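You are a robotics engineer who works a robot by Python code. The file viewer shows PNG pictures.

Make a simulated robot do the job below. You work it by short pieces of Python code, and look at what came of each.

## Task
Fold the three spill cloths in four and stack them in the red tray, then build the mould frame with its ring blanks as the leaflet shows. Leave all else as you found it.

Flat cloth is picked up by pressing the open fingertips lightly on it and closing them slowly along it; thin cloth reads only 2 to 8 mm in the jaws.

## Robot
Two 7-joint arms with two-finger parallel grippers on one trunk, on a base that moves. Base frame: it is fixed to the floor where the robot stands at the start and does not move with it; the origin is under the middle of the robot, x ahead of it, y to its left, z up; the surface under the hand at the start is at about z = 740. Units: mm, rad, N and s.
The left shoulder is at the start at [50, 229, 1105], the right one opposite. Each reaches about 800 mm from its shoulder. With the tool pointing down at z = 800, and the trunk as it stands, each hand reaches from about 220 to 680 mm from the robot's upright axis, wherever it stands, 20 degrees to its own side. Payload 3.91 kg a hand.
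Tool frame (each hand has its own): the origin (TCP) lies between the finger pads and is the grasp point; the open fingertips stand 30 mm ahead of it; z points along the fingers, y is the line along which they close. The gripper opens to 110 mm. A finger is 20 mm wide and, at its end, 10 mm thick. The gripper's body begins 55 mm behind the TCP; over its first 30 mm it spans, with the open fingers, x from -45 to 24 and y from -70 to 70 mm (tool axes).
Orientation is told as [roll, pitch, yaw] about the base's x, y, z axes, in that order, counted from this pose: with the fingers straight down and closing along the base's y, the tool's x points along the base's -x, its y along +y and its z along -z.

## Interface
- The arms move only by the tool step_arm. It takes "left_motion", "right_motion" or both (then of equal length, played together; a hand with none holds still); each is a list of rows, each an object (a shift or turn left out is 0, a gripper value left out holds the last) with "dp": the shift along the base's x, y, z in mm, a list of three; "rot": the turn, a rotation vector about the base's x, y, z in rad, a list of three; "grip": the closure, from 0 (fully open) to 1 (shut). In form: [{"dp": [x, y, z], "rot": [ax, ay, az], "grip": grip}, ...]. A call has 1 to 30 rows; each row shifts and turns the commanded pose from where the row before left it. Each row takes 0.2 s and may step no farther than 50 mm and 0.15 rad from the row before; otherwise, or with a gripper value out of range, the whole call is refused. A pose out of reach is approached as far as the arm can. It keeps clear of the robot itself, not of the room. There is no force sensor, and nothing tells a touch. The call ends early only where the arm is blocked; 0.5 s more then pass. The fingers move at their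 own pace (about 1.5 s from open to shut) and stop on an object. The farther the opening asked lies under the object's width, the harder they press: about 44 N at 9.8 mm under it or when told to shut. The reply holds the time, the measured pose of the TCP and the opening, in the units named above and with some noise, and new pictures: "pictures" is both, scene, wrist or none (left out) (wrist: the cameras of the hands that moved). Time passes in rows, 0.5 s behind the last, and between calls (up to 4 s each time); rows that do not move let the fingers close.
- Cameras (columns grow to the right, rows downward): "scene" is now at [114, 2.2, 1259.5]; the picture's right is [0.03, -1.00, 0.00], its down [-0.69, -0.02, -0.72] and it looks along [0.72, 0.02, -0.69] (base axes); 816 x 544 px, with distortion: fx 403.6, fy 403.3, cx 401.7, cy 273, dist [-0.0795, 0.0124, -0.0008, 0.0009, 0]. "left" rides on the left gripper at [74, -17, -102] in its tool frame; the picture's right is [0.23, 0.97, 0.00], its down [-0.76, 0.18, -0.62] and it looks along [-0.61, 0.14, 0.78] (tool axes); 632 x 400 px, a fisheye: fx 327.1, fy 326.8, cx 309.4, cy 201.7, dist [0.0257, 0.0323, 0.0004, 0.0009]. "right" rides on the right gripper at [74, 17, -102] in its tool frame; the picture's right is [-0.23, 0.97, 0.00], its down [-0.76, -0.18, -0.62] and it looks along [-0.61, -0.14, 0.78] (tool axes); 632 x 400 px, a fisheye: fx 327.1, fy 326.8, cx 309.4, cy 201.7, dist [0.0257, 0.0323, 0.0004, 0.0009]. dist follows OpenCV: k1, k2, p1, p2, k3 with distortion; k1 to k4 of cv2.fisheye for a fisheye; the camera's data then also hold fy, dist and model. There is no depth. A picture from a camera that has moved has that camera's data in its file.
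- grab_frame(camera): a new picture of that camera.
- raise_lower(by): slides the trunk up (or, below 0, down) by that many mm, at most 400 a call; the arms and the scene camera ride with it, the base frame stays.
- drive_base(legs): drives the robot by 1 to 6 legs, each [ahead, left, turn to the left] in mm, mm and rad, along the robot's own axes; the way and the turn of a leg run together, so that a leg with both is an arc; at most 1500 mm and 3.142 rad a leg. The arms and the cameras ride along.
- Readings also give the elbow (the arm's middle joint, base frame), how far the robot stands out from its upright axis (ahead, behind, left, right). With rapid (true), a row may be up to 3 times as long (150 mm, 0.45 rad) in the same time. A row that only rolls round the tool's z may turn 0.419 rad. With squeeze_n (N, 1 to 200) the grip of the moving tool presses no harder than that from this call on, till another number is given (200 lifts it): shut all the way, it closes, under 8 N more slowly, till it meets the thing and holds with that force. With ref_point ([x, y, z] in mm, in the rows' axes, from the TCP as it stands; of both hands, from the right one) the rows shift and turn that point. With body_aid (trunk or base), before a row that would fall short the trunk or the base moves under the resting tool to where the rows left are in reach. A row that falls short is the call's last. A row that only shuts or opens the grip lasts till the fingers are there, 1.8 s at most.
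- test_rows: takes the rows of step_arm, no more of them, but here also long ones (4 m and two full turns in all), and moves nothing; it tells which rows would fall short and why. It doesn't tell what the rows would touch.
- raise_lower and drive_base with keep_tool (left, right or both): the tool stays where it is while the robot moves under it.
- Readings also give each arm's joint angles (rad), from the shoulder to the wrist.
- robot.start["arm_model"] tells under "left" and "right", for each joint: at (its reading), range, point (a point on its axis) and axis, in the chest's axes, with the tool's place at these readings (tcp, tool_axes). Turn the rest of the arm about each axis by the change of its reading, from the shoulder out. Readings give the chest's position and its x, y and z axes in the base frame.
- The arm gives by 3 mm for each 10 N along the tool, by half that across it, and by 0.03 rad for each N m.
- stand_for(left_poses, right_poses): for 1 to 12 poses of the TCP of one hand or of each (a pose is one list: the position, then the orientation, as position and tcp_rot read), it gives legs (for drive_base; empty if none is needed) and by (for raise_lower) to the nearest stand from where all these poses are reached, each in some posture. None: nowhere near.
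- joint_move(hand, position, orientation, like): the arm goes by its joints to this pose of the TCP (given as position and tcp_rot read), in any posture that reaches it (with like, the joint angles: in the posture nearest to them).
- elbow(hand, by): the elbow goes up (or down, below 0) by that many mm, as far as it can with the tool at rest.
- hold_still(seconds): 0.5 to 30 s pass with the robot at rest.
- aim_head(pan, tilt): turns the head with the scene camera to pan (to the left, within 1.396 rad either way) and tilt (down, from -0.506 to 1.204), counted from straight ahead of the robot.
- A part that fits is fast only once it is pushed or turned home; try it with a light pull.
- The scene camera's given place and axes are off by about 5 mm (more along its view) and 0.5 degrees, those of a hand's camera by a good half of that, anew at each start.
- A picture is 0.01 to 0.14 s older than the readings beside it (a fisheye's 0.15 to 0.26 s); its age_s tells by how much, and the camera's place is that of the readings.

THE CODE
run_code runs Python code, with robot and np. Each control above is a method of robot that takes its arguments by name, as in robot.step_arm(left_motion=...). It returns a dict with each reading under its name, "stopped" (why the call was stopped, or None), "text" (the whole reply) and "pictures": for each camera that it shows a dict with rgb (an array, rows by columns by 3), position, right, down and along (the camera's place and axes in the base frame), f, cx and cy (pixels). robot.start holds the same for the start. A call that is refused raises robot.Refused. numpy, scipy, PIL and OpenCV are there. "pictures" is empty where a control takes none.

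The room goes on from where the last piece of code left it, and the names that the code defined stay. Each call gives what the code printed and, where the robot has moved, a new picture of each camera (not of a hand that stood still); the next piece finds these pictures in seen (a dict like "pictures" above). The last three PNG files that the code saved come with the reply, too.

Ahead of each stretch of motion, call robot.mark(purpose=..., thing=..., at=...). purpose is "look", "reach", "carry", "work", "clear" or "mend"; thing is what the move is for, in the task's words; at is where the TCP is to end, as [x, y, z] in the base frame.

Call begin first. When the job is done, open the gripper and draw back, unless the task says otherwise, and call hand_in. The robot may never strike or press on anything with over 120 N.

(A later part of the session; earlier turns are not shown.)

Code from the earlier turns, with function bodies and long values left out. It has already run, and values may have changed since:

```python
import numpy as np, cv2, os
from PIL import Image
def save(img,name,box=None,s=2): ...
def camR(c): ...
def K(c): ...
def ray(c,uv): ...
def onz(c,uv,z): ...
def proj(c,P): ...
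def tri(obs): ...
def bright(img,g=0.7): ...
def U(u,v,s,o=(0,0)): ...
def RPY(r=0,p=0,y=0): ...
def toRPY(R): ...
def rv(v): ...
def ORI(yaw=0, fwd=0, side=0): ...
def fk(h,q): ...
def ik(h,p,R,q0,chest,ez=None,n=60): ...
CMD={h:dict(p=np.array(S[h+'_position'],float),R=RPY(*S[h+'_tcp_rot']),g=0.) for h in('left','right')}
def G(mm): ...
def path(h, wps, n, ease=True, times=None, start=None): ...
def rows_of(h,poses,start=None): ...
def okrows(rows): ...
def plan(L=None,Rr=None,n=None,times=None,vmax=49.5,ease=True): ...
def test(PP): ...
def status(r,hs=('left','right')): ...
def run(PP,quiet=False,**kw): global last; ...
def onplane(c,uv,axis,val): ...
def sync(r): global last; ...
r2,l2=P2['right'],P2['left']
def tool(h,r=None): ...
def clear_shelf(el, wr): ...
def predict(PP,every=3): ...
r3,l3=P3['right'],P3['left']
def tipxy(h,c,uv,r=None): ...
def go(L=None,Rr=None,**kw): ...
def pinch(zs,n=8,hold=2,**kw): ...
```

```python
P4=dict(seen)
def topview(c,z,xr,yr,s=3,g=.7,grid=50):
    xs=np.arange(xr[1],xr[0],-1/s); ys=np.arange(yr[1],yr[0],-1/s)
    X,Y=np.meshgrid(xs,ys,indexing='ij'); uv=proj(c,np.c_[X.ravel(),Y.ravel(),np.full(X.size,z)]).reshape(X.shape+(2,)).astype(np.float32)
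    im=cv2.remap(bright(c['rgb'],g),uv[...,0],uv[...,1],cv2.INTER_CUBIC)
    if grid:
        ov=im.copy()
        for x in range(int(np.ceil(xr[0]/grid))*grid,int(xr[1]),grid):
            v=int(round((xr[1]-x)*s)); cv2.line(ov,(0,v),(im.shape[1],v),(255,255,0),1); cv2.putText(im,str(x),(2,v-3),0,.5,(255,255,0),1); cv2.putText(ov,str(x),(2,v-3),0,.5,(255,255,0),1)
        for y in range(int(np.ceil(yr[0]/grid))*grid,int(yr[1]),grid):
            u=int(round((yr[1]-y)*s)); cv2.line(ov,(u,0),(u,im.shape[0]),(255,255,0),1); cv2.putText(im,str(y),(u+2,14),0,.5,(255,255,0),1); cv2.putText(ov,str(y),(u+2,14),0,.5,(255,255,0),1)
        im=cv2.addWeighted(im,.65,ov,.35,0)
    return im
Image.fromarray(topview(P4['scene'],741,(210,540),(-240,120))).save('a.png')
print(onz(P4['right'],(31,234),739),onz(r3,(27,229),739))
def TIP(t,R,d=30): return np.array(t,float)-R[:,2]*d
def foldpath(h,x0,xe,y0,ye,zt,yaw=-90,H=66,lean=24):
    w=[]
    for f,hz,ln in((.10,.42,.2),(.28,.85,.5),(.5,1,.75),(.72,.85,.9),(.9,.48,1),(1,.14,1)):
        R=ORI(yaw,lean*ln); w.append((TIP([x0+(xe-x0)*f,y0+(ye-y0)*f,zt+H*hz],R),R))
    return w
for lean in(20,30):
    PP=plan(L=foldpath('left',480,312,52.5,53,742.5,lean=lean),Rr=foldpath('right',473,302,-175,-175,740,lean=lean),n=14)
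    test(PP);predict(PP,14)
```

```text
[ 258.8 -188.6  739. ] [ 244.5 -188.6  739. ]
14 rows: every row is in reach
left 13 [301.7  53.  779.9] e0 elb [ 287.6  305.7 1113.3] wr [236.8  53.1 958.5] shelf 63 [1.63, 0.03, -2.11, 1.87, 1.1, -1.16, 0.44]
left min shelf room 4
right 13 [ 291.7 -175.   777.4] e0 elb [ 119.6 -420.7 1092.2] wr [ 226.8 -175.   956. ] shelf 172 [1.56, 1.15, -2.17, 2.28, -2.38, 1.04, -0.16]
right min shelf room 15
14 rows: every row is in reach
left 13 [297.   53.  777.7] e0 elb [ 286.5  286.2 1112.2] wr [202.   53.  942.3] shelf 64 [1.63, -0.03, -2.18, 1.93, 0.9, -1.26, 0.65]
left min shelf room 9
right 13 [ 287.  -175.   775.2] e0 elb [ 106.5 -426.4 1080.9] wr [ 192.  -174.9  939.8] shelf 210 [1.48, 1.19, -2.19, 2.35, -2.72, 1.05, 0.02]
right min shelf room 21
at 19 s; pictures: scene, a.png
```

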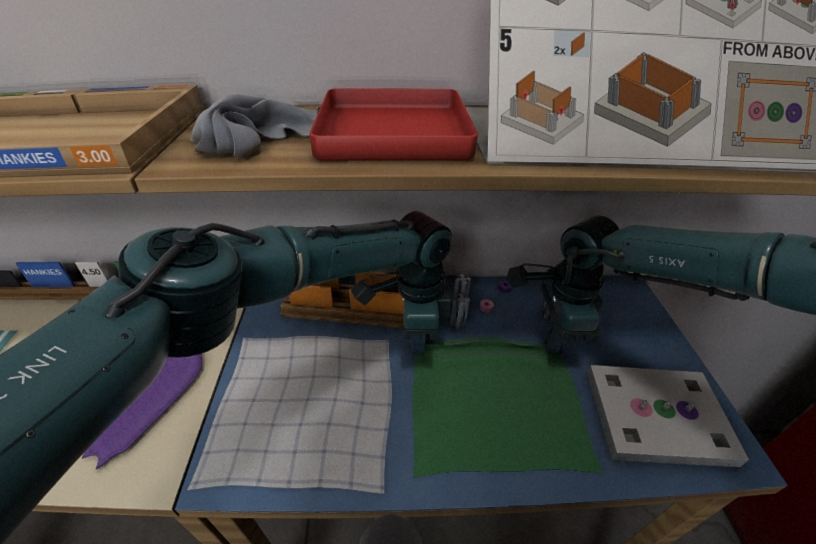

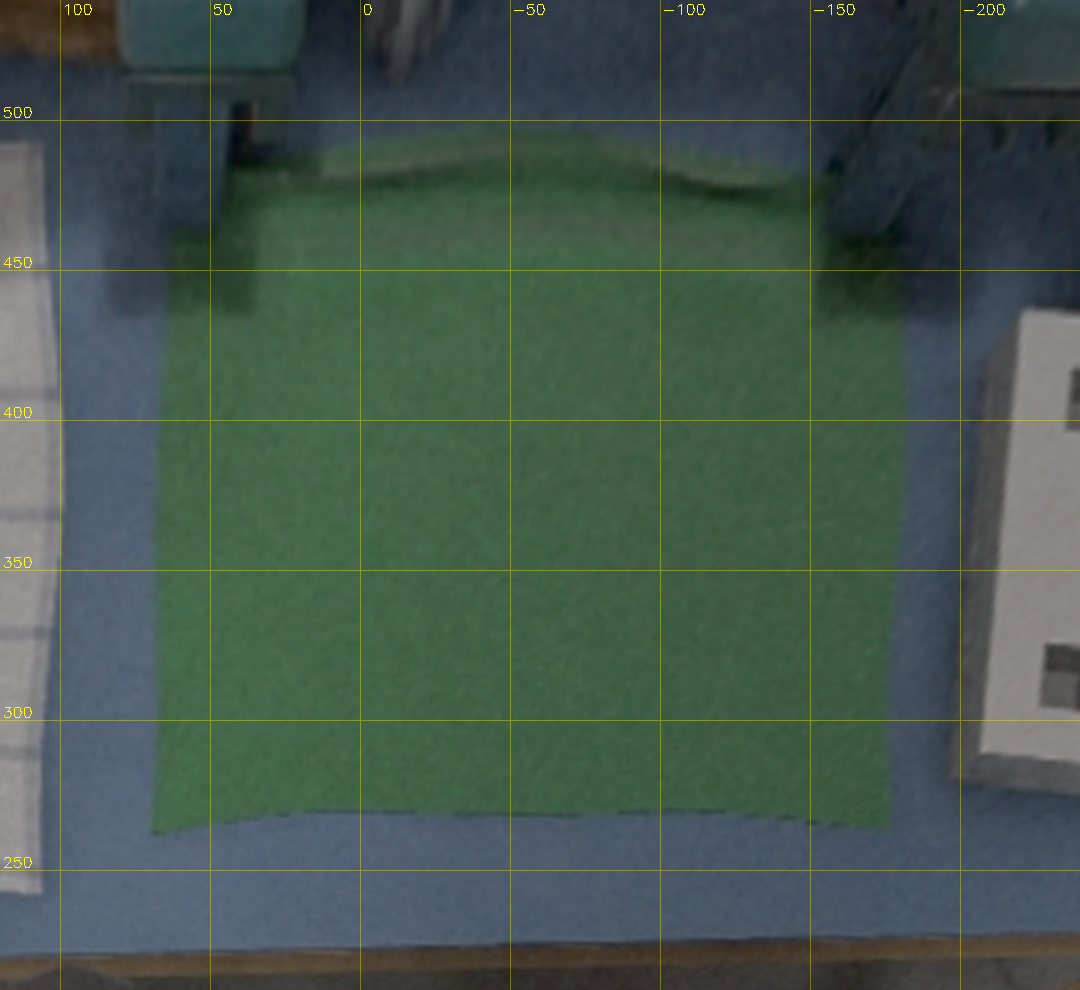

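```python
def foldpath(h,x0,xe,y0,ye,zt,yaw=-90,H=64,lean=30,ze=10):
    w=[]
    for f,hz,ln in((.10,.36,.3),(.28,.76,.7),(.5,1,.9),(.72,.85,1),(.9,.5,1),(1,ze/H,1)):
        R=ORI(yaw,lean*ln); w.append((TIP([x0+(xe-x0)*f,y0+(ye-y0)*f,zt+H*hz],R),R))
    return w
PP=plan(L=foldpath('left',480,311,52.5,54,742.5),Rr=foldpath('right',473,306,-175,-174,740),n=14)
print([okrows(rows_of(h,PP[h])) for h in PP]);test(PP);predict(PP,14)
robot.mark(purpose='work',thing='green spill cloth',at=[291,-174,776])
r=run(PP)
```

```text
[True, True]
14 rows: every row is in reach
left 13 [296.   54.  778.5] e0 elb [ 286.6  287.1 1112.6] wr [201.  54. 943.] shelf 64 [1.63, -0.03, -2.18, 1.94, 0.9, -1.26, 0.65]
left min shelf room 17
right 13 [ 291. -174.  776.] e0 elb [ 109.1 -425.2 1081.2] wr [ 196.  -173.9  940.5] shelf 206 [1.48, 1.18, -2.19, 2.34, -2.71, 1.05, 0.01]
right min shelf room 27
left p [295.7  53.8 778.5] err [-0.3 -0.2  0. ] rerr(deg) [0.1 0.1 0.1] open 2.2 elbow [287.0, 285.2, 1114.0] q [1.637, -0.038, -2.182, 1.936, 0.902, -1.255, 0.66]
right p [ 290.3 -173.6  775.7] err [-0.7  0.4 -0.3] rerr(deg) [ 0.3 -0.   0.1] open 2.2 elbow [104.2, -427.0, 1075.9] q [1.422, 1.196, -2.124, 2.34, -2.714, 1.052, -0.01]
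chest [-72.3, 84.0, 1105.0] stopped None t 22.4
at 22 s; pictures: scene, right, left
```

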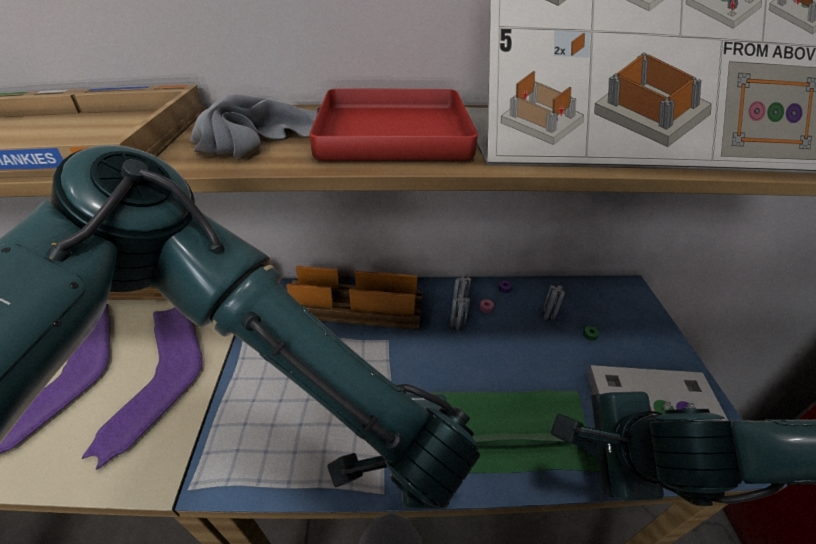

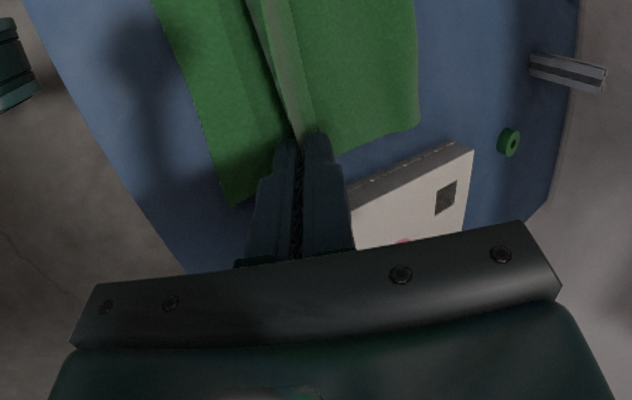

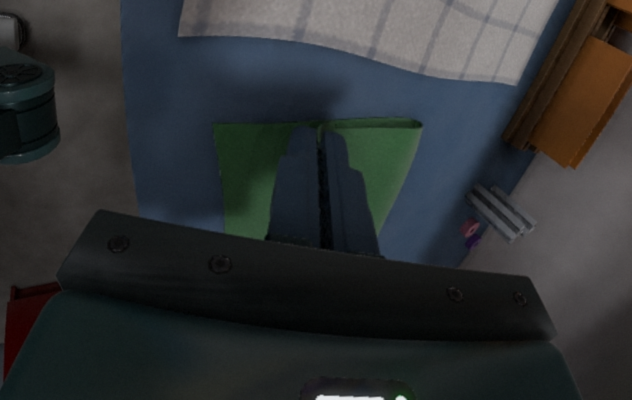

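```python
P5=dict(seen)
save(bright(P5['right']['rgb'],.55),'a.png',box=(160,20,460,230),s=4.5)
save(bright(P5['left']['rgb'],.55),'b.png',box=(180,70,460,240),s=5)
Image.fromarray(topview(P5['scene'],741,(210,440),(-240,120))).save('c.png')
print('L near',onz(P5['left'],(214,124),742),'fold',onz(P5['left'],(422,124),745),'R near',onz(P5['right'],(230,207),739),'fold',onz(P5['right'],(421,122),742))
```

```text
L near [266.5  65.2 742. ] fold [394.5  63.3 745. ] R near [ 262.  -188.7  739. ] fold [ 385.3 -194.5  742. ]
at 22 s; pictures: a.png, b.png, c.png
```

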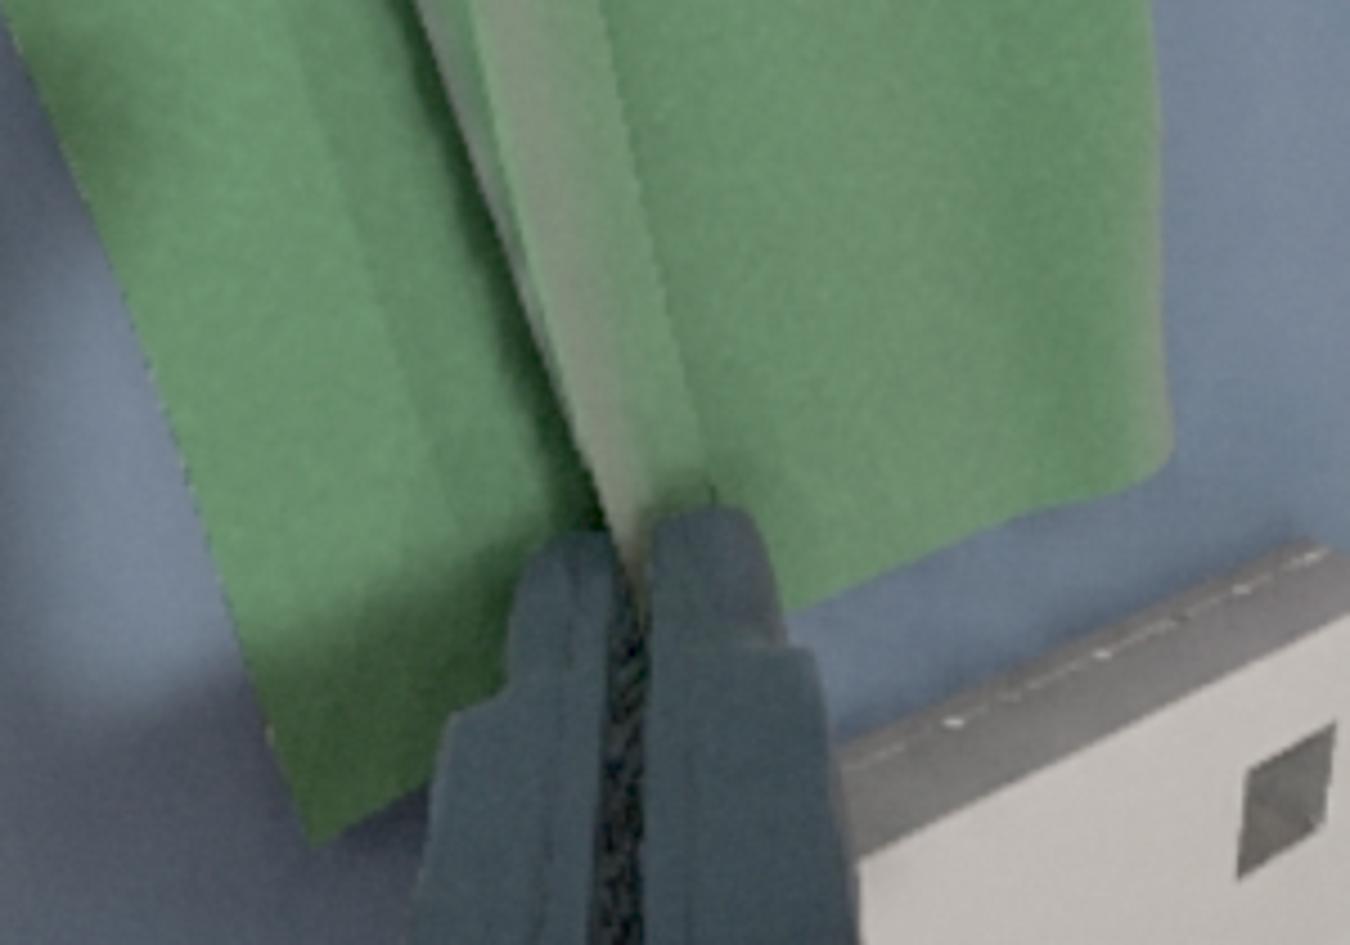

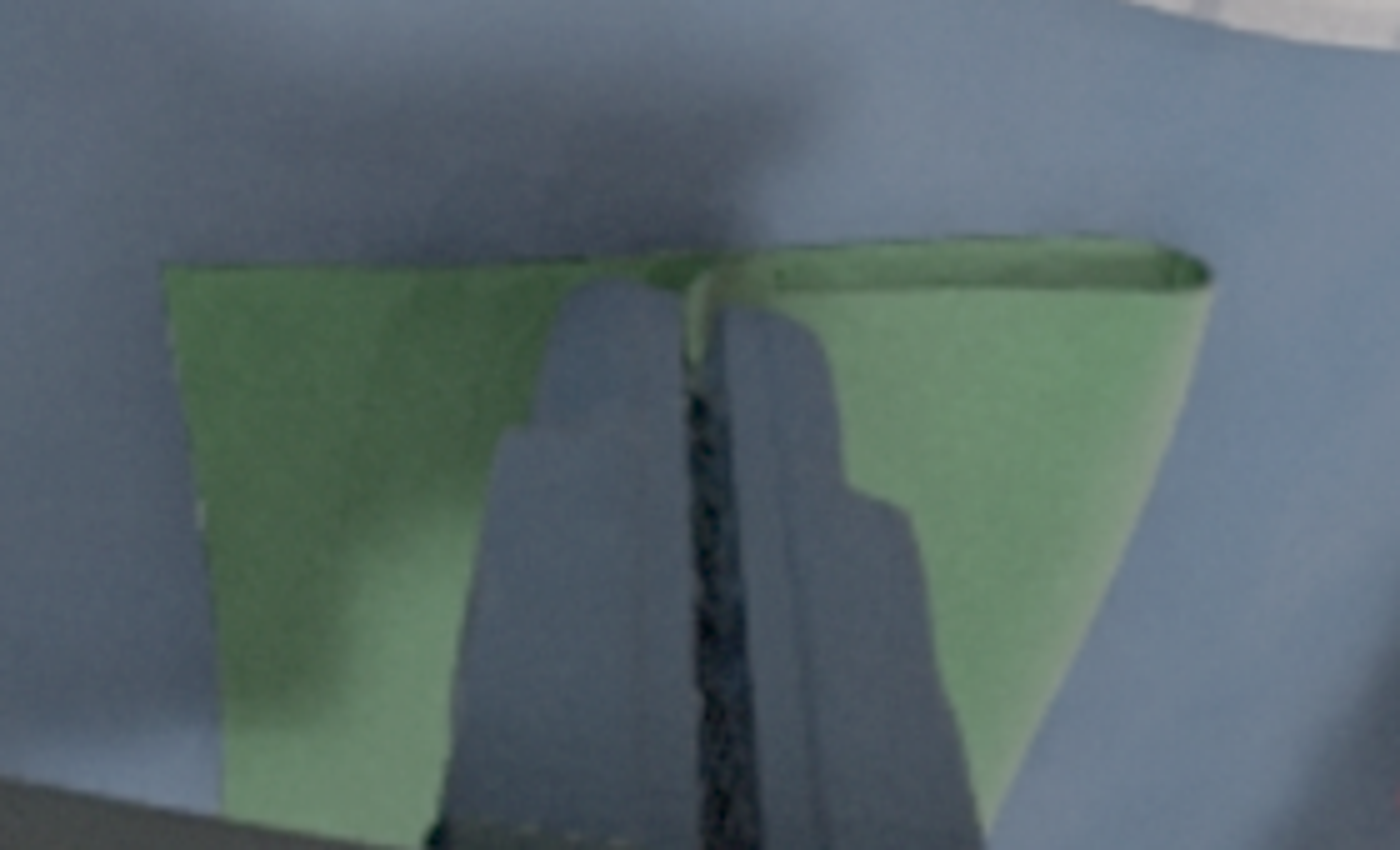

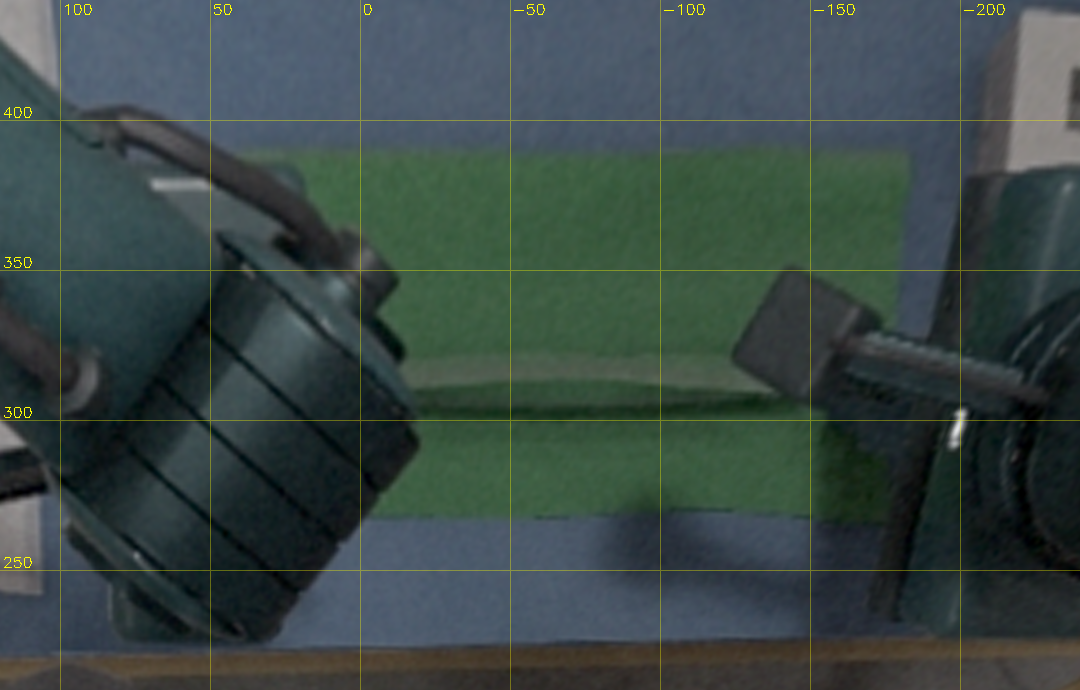

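```python
def relpath(x,y,zt,yaw=-90,dx0=0):
    w=[]
    for dx,hz,ln,op in((dx0,10,30,0),(dx0-8,13,29,18),(-30,15,24,24),(-46,24,16,26),(-40,55,6,34)):
        R=ORI(yaw,ln); w.append((TIP([x+dx,y,zt+hz],R),R,G(op)))
    return w
PP=plan(L=relpath(311,54,742.5,dx0=-4),Rr=relpath(306,-174,740),n=13,times=[1,4,7,9.5,12])
print([okrows(rows_of(h,PP[h])) for h in PP]);test(PP)
robot.mark(purpose='clear',thing='green spill cloth',at=[263,-174,825])
r=run(PP)
Image.fromarray(topview(robot.grab_frame(camera='scene')['pictures']['scene'],741,(210,440),(-240,120))).save('c.png')
```

```text
[True, True]
13 rows: every row is in reach
left p [267.8  54.3 827.5] err [-0.1  0.3  0.2] rerr(deg) [-0.1 -0.1  0.1] open 34.0 elbow [287.0, 326.9, 1138.2] q [1.693, 0.105, -1.981, 1.913, 1.442, -1.18, 0.262]
right p [ 262.  -174.5  824.4] err [-0.9 -0.5 -0.4] rerr(deg) [ 0.1 -0.2  0.1] open 33.2 elbow [107.1, -427.0, 1107.1] q [1.63, 1.199, -2.016, 2.316, -1.932, 1.229, -0.389]
chest [-72.4, 83.9, 1107.4] stopped None t 25.8
at 26 s; pictures: scene, right, left, c.png
```

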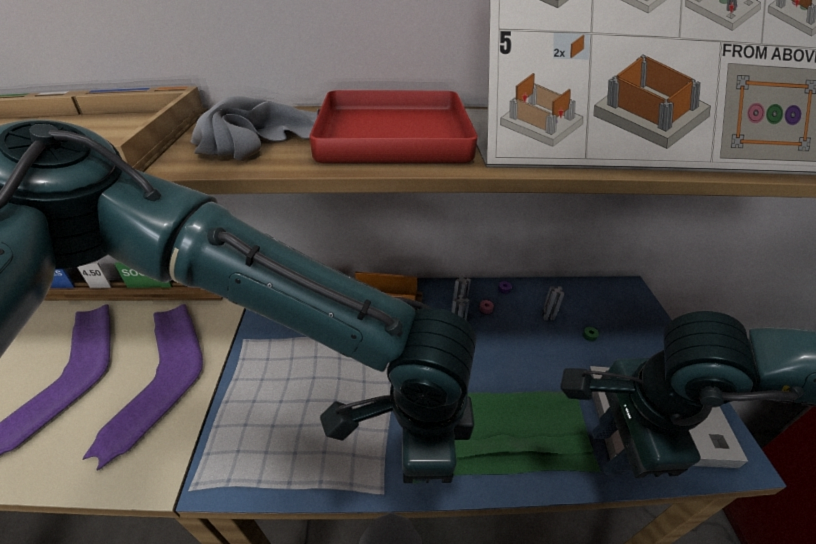

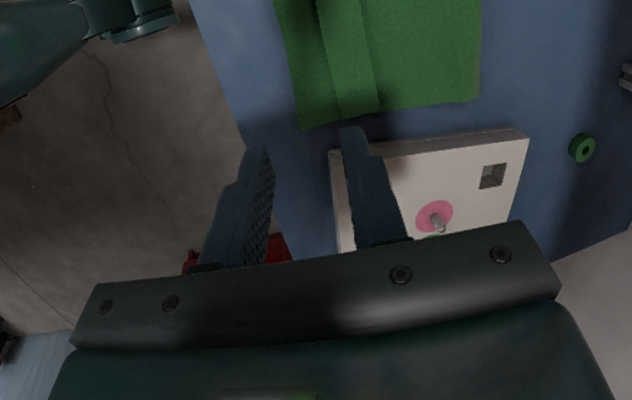

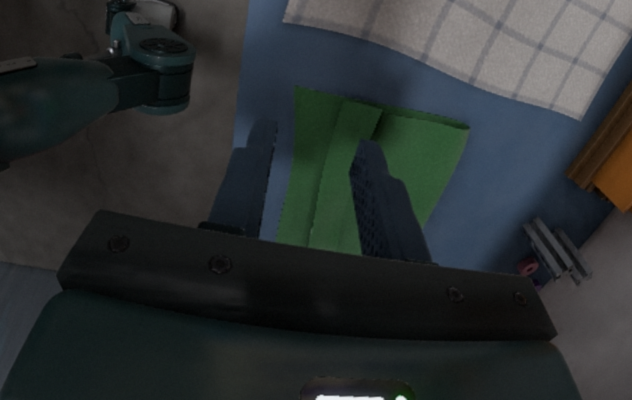

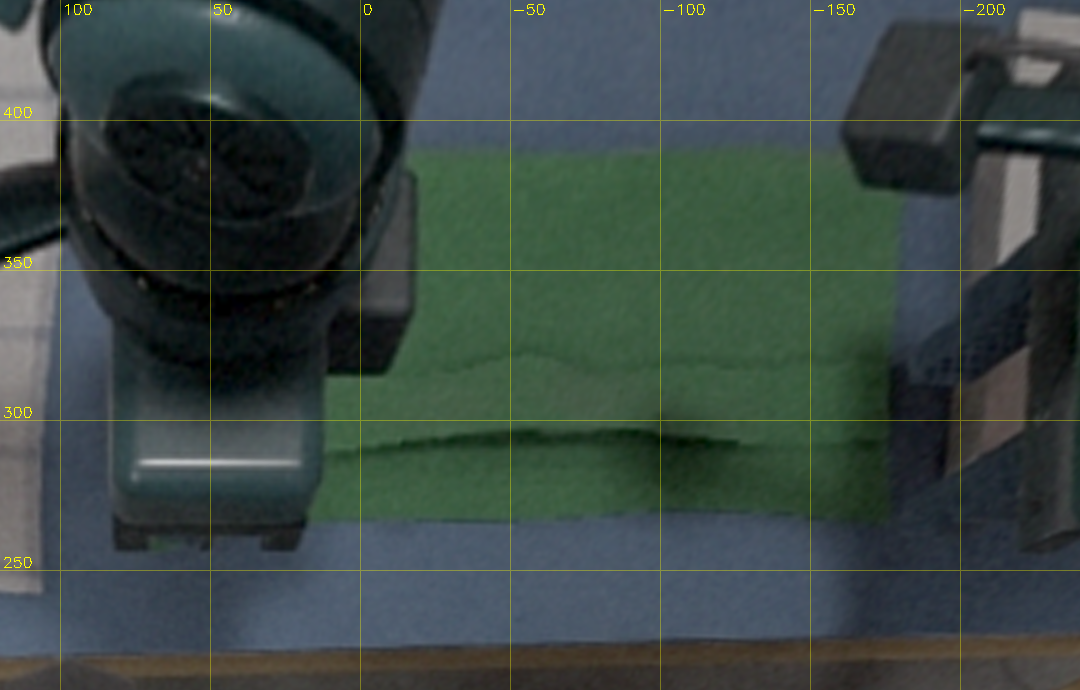

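```python
P6=dict(seen)
save(bright(P6['right']['rgb'],.6),'a.png',box=(250,0,510,170),s=5.5)
save(bright(P6['left']['rgb'],.6),'b.png',box=(250,60,510,260),s=5.5)
save(bright(P6['scene']['rgb'],.6),'c.png',box=(440,380,620,490),s=8)
```

```text
at 26 s; pictures: a.png, b.png, c.png
```

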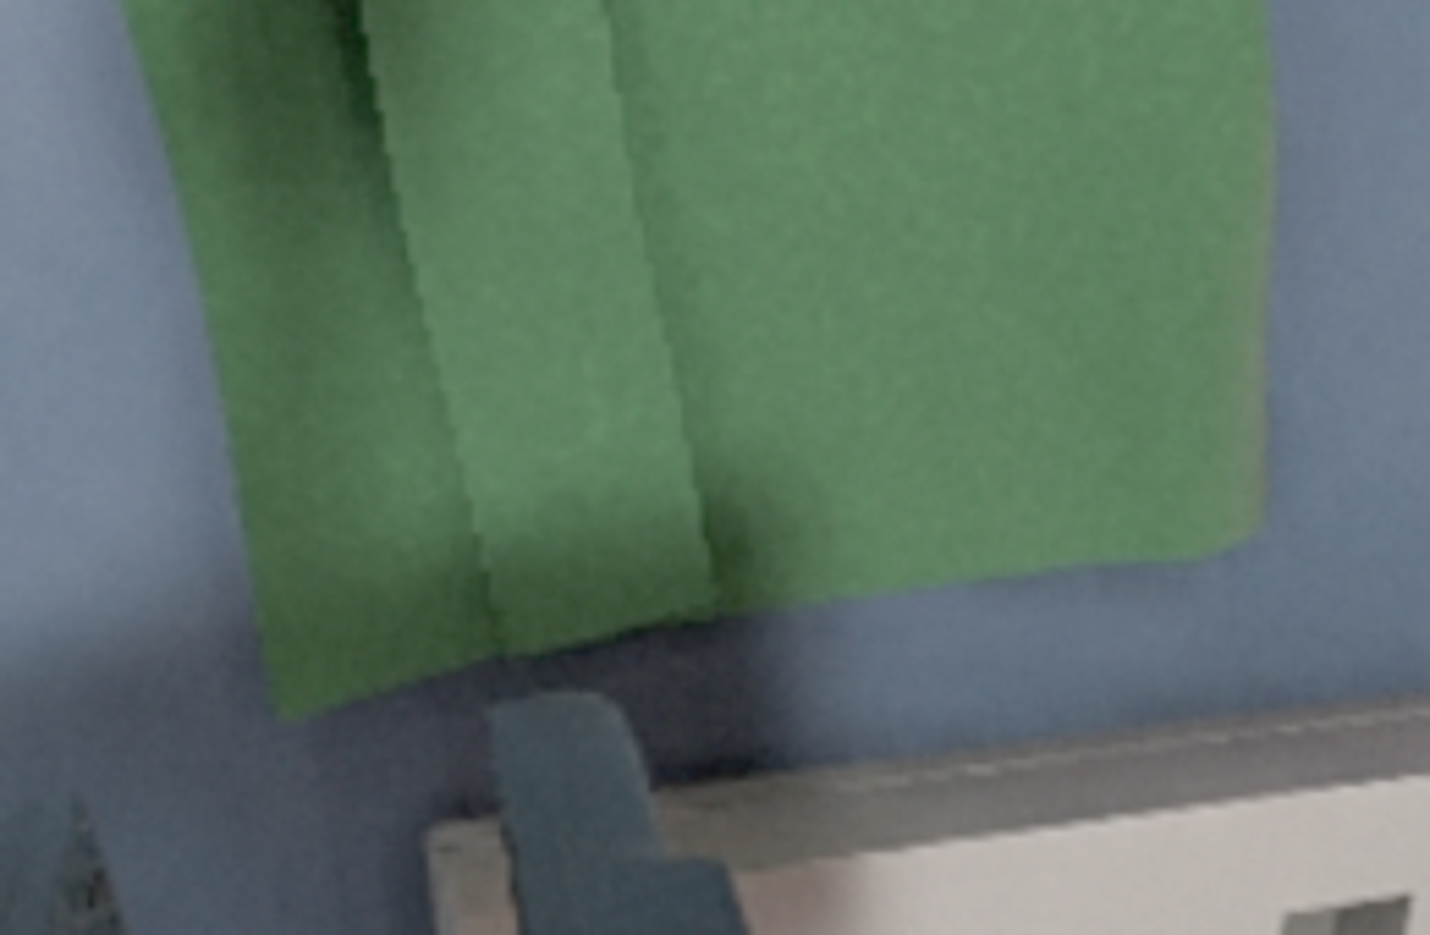

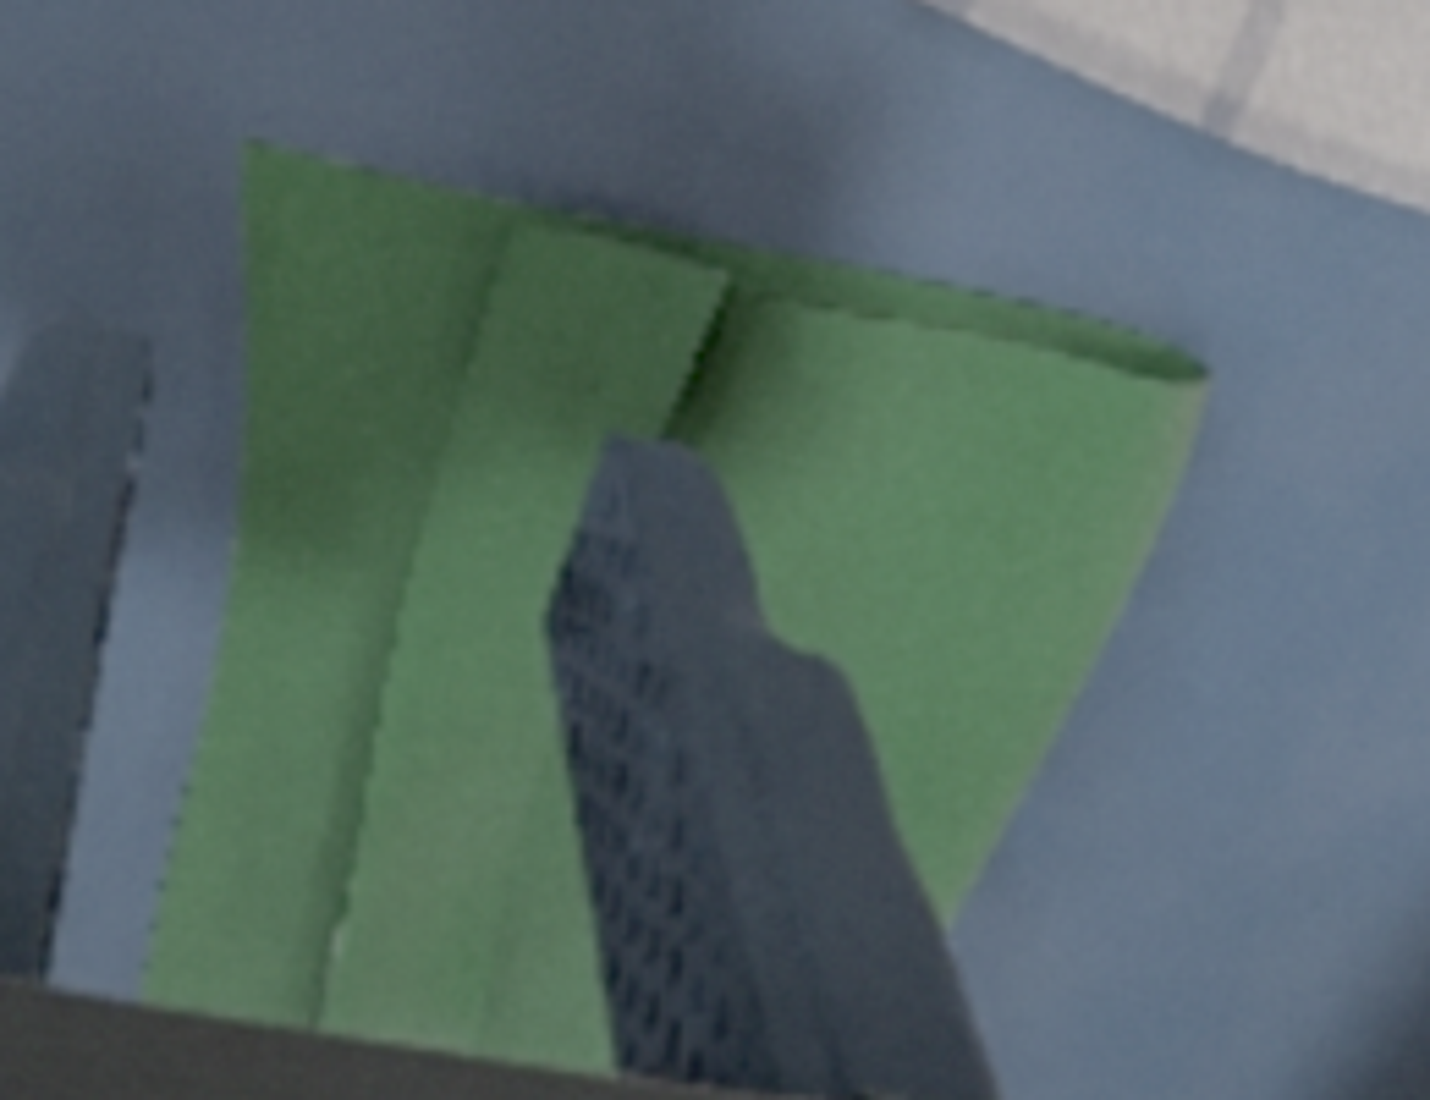

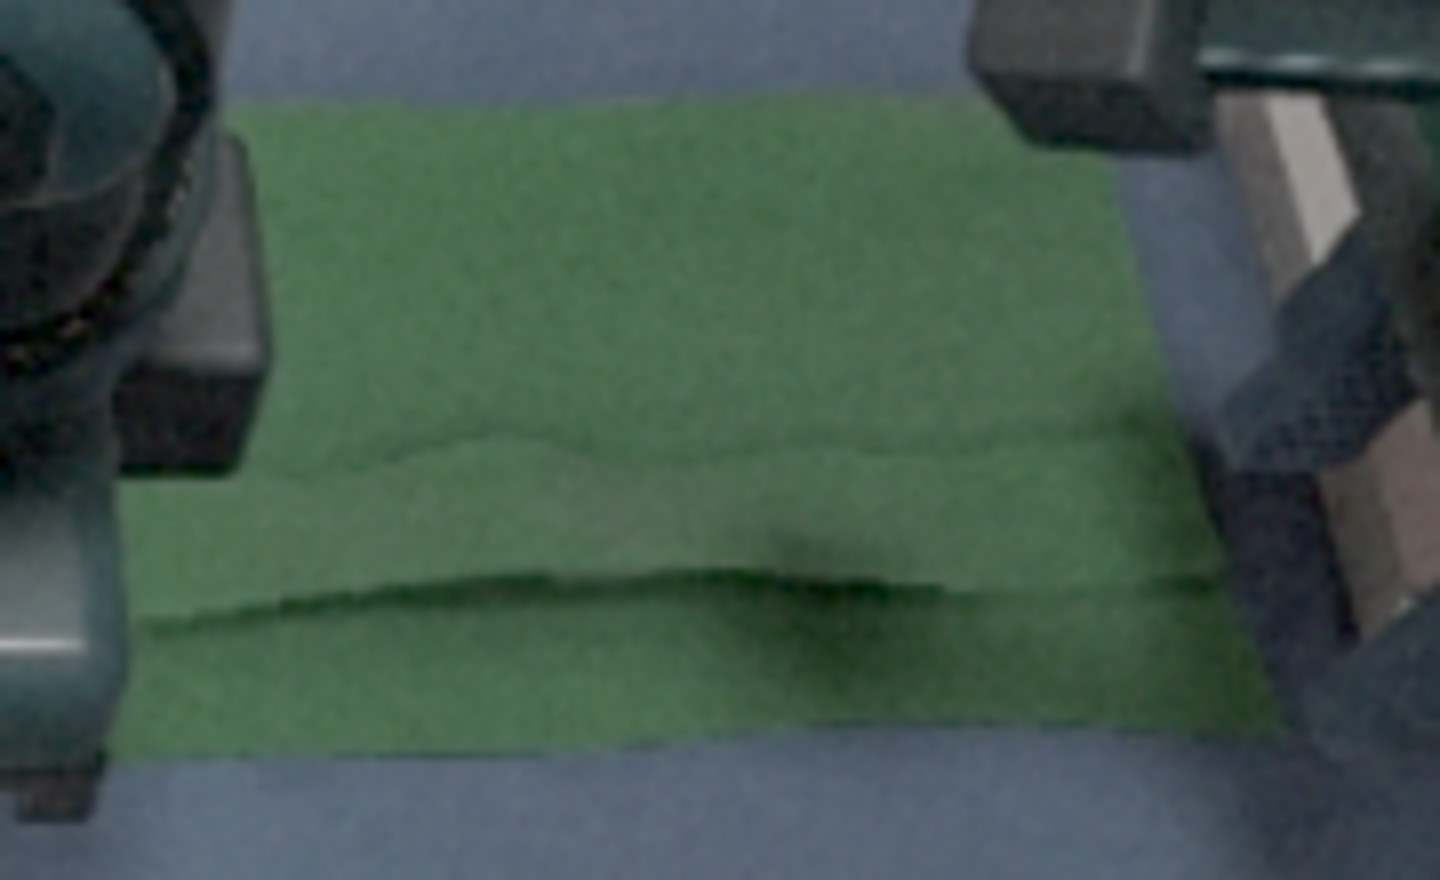

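```python
l6,r6=P6['left'],P6['right']
for z in (744,748):
    print('L free',onz(l6,U(730,275,5.5,(250,60)),z),'crease',onz(l6,U(512,228,5.5,(250,60)),z),'corner',onz(l6,U(245,140,5.5,(250,60)),742),'fold',onz(l6,U(1212,375,5.5,(250,60)),745))
    print('R free',onz(r6,U(715,610,5.5,(250,0)),z-3),'crease',onz(r6,U(503,657,5.5,(250,0)),z-3),'corner',onz(r6,U(280,722,5.5,(250,0)),739),'fold',onz(r6,U(1262,530,5.5,(250,0)),742))
def FAR(x,y,z,R,op): # TCP so that the inner tip edge of the +y finger is at x,y,z
    return np.array([x,y,z],float)-R@np.array([0,op/2,30.])
Rs=ORI(-90,-4); op=50
PP=plan(L=[(FAR(335,46,775,Rs,op),Rs,G(op)),(FAR(333,46,746,Rs,op),Rs)],Rr=[(FAR(329,-168,772,Rs,op),Rs,G(op)),(FAR(327,-168,743.5,Rs,op),Rs)],n=6)
test(PP);predict(PP,6)
robot.mark(purpose='mend',thing='green spill cloth',at=PP['right'][-1][0].tolist())
r=run(PP)
r=go(L=[(FAR(333,46,743.5,Rs,op),Rs)],Rr=[(FAR(327,-168,741,Rs,op),Rs)],n=1)
print(CMD['left']['p'],CMD['right']['p'])
```

```text
L free [321.7  62.3 744. ] crease [295.1  62.4 744. ] corner [264.4  66.  742. ] fold [390.6  65.5 745. ]
R free [ 313.6 -188.3  741. ] crease [ 288.4 -188.   741. ] corner [ 261.9 -190.1  739. ] fold [ 385.1 -192.1  742. ]
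L free [319.9  63.7 748. ] crease [293.9  63.8 748. ] corner [264.4  66.  742. ] fold [390.6  65.5 745. ]
R free [ 312.6 -186.5  745. ] crease [ 287.9 -186.2  745. ] corner [ 261.9 -190.1  739. ] fold [ 385.1 -192.1  742. ]
6 rows: every row is in reach
left 5 [310.2  46.  777.7] e0 elb [ 287.7  318.2 1089.8] wr [323.5  46.1 967.2] shelf 60 [1.54, 0.08, -1.99, 1.58, 1.61, -1.16, -0.09]
left min shelf room 60
right 5 [ 304.2 -168.   775.2] e0 elb [ 164.4 -392.9 1092.9] wr [ 317.5 -168.   964.7] shelf 95 [1.54, 0.98, -2.02, 1.98, -1.72, 1.18, -0.55]
right min shelf room 74
left p [310.2  46.1 777.9] err [0.  0.1 0.2] rerr(deg) [ 0.2  0.1 -0. ] open 50.0 elbow [287.8, 318.1, 1088.9] q [1.545, 0.075, -1.984, 1.576, 1.618, -1.164, -0.091]
right p [ 303.4 -167.8  774.8] err [-0.8  0.2 -0.4] rerr(deg) [-0.   0.   0.1] open 49.2 elbow [163.9, -393.1, 1093.0] q [1.553, 0.983, -2.033, 1.981, -1.717, 1.176, -0.552]
chest [-72.3, 84.1, 1105.3] stopped None t 27.5
left p [310.   46.3 775.7] err [-0.2  0.3  0.5] rerr(deg) [ 0.2  0.1 -0. ] open 50.0 elbow [287.9, 318.0, 1088.0] q [1.539, 0.073, -1.988, 1.573, 1.614, -1.161, -0.091]
right p [ 303.4 -167.9  773.9] err [-0.8  0.1  1.2] rerr(deg) [ 0.  -0.1  0.1] open 49.1 elbow [165.0, -392.8, 1092.9] q [1.55, 0.983, -2.033, 1.981, -1.721, 1.173, -0.55]
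chest [-72.4, 84.1, 1105.4] stopped None t 28.1
[310.2  46.  775.2] [ 304.2 -168.   772.7]
at 28 s; pictures: scene, right, left
```

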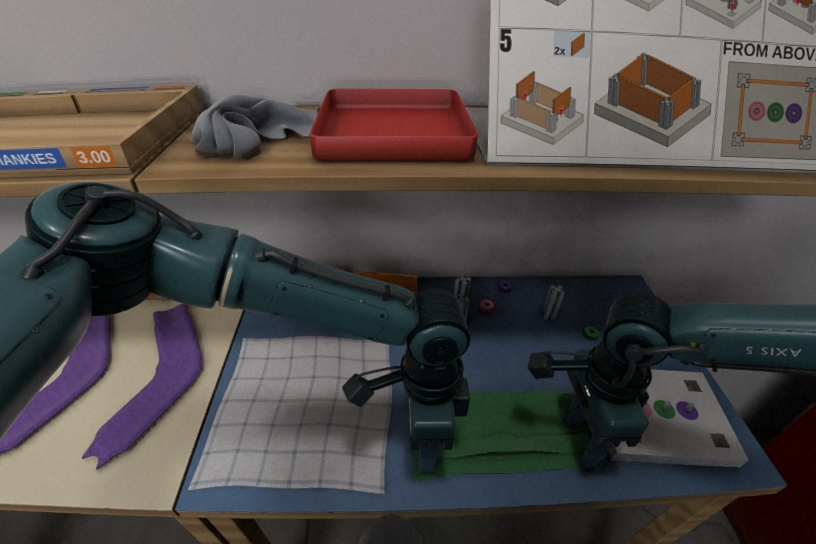

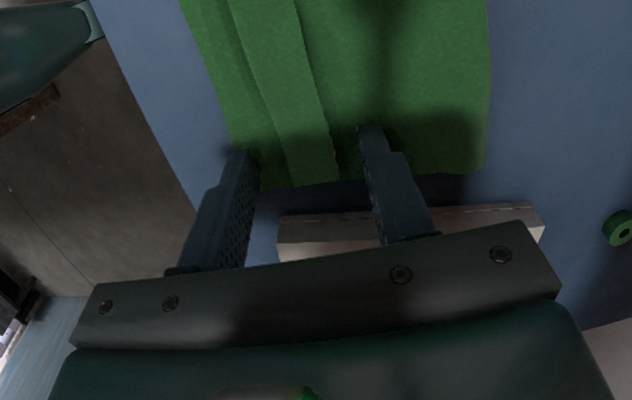

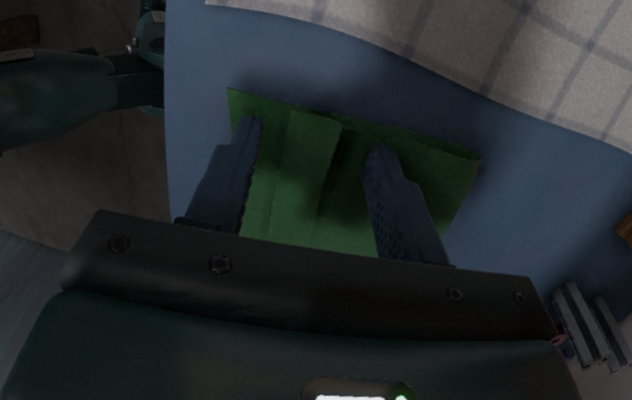

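```python
r=go(L=[([308,46,776.6],),([272,46,776.6],)],Rr=[([302,-168,775.4],),([266,-168,775.4],)],n=6,times=[1,6])
P7={k:robot.grab_frame(camera=k)['pictures'][k] for k in('left','right')}
save(bright(P7['right']['rgb'],.6),'a.png',box=(230,30,530,220),s=4.5)
save(bright(P7['left']['rgb'],.6),'b.png',box=(230,60,530,260),s=4.5)
```

```text
left p [271.3  46.5 776.6] err [-0.7  0.5  0. ] rerr(deg) [ 0.2  0.  -0.1] open 50.0 elbow [288.1, 319.9, 1090.1] q [1.548, 0.08, -1.997, 1.712, 1.559, -1.15, 0.052]
right p [ 265.8 -167.7  776.1] err [-0.2  0.3  0.7] rerr(deg) [ 0.1  0.  -0. ] open 49.2 elbow [145.9, -405.9, 1092.1] q [1.545, 1.056, -2.049, 2.121, -1.794, 1.185, -0.468]
chest [-72.3, 84.1, 1105.3] stopped None t 29.7
at 30 s; pictures: scene, right, left, a.png, b.png
```

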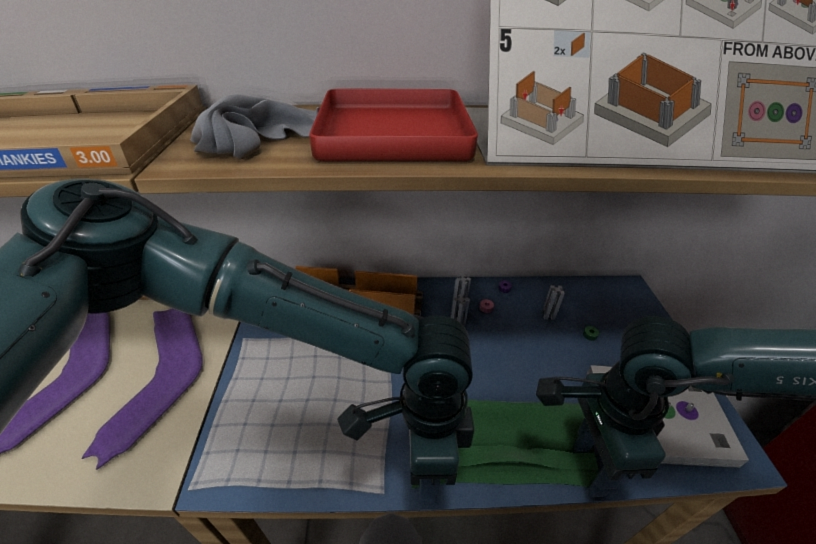

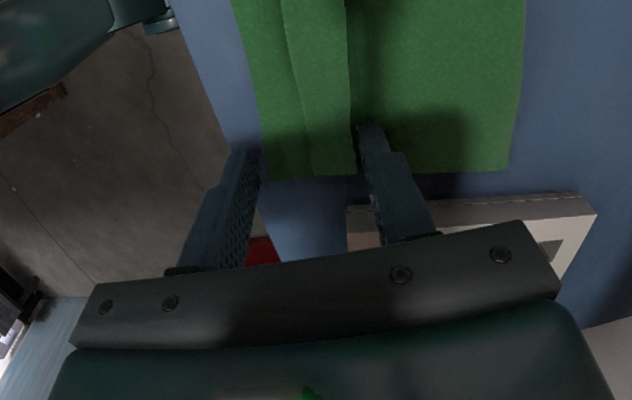

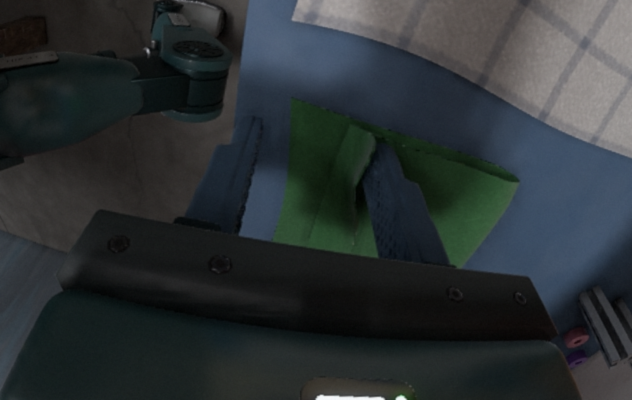

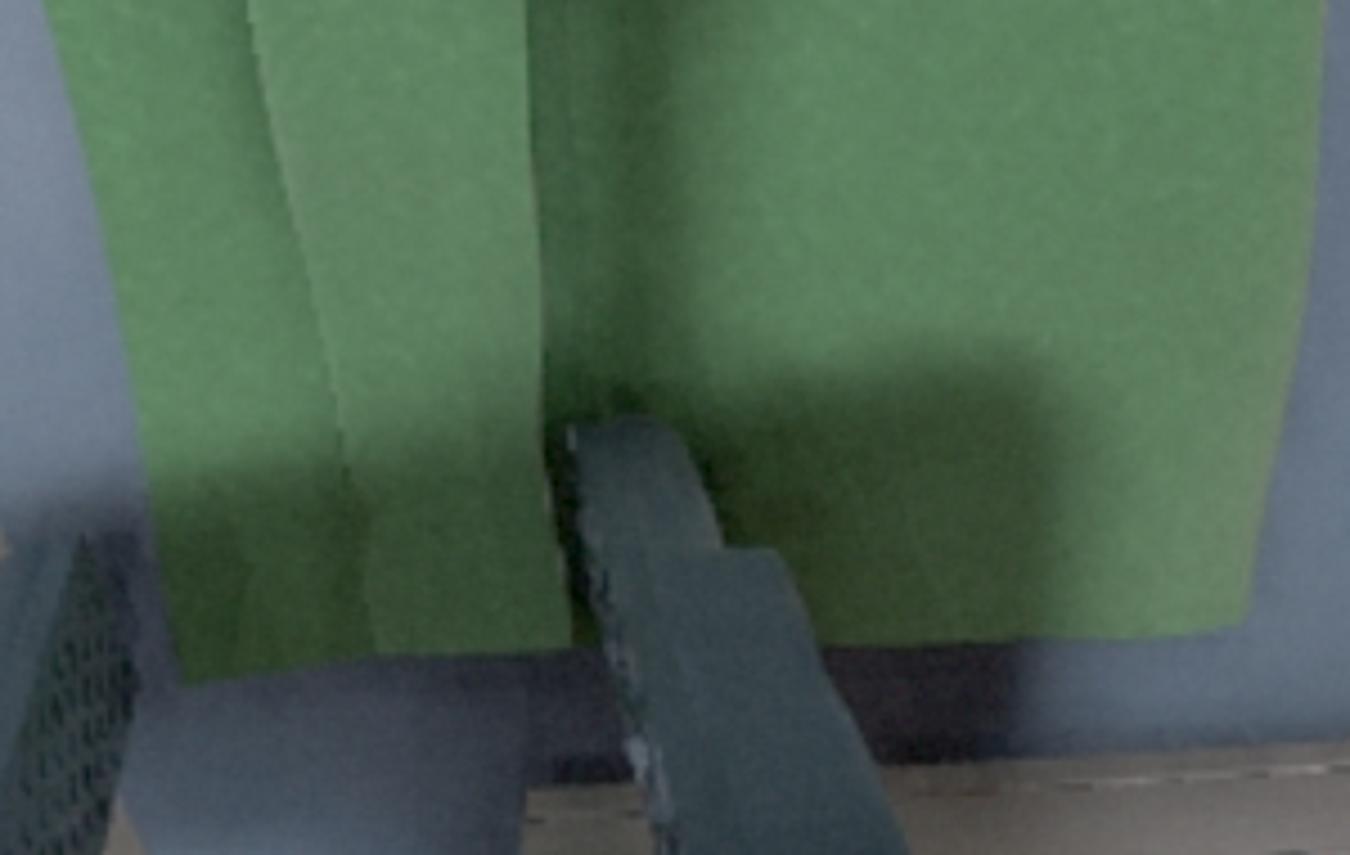

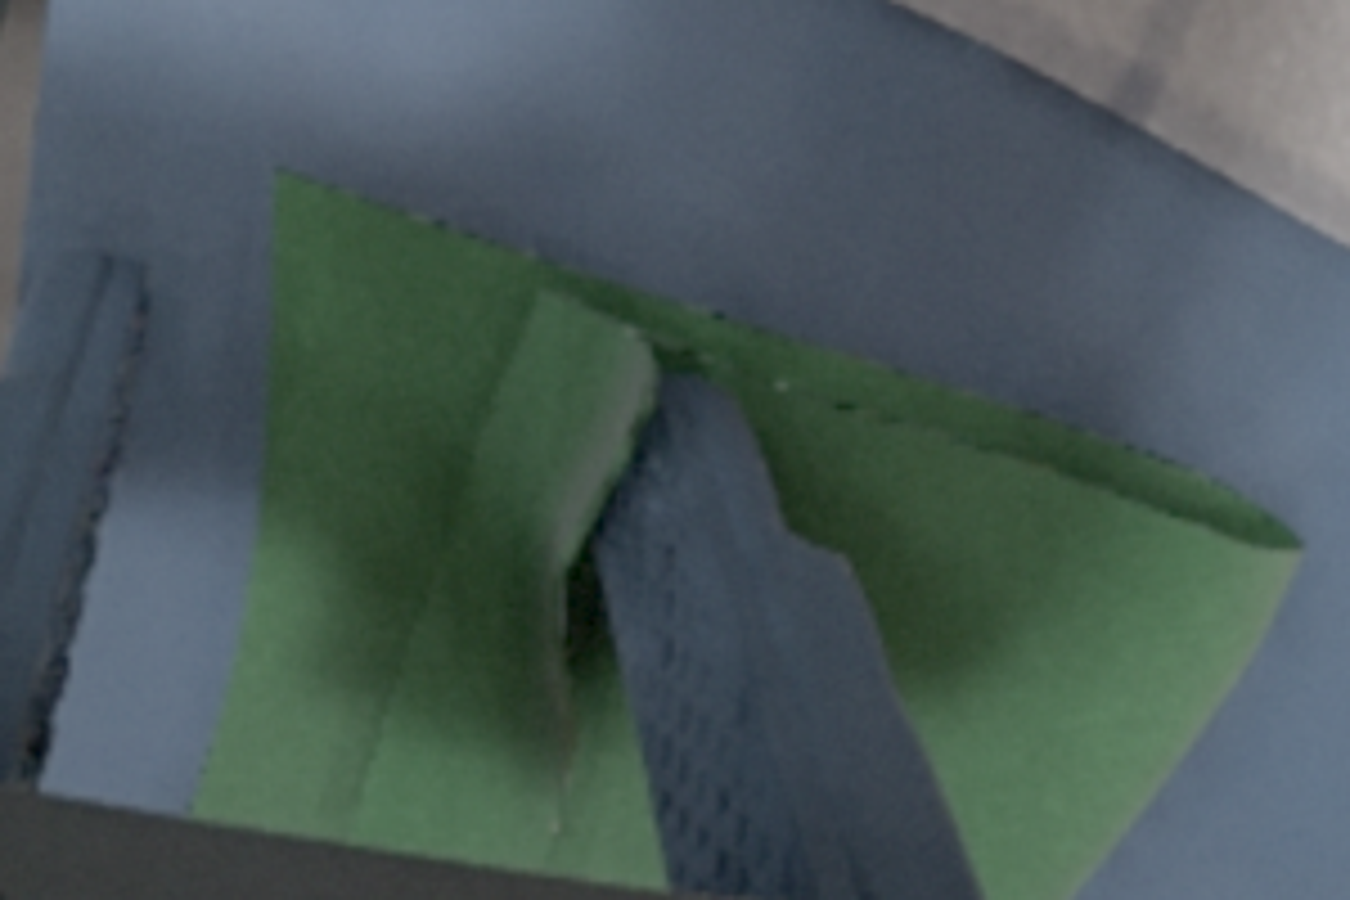

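```python
Rs=ORI(-90,-2.5)
PP=plan(L=[([274,46,786],None),([301,47,787],Rs,G(12))],Rr=[([268,-168,786],None),([293,-169,787],Rs,G(12))],n=6,times=[1,3])
robot.mark(purpose='mend',thing='green spill cloth',at=[293,-169,775])
r=run(PP)
P8={k:robot.grab_frame(camera=k)['pictures'][k] for k in('left','right','scene')}
Image.fromarray(topview(P8['right'],742,(225,385),(-215,-95),s=6,grid=10,g=.6)).save('a.png')
Image.fromarray(topview(P8['left'],745,(225,385),(-30,90),s=6,grid=10,g=.6)).save('b.png')
```

```text
left p [301.2  47.9 787.4] err [0.2 0.9 0.4] rerr(deg) [ 0.2  0.1 -0. ] open 11.8 elbow [288.0, 321.0, 1098.8] q [1.574, 0.086, -1.988, 1.644, 1.592, -1.159, -0.026]
right p [ 292.2 -168.9  787.1] err [-0.8  0.1  0.1] rerr(deg) [-0.   0.1  0.1] open 12.0 elbow [153.9, -400.9, 1099.0] q [1.585, 1.026, -2.042, 2.058, -1.749, 1.185, -0.513]
chest [-72.5, 84.0, 1106.2] stopped None t 31.4
at 31 s; pictures: scene, right, left, a.png, b.png
```

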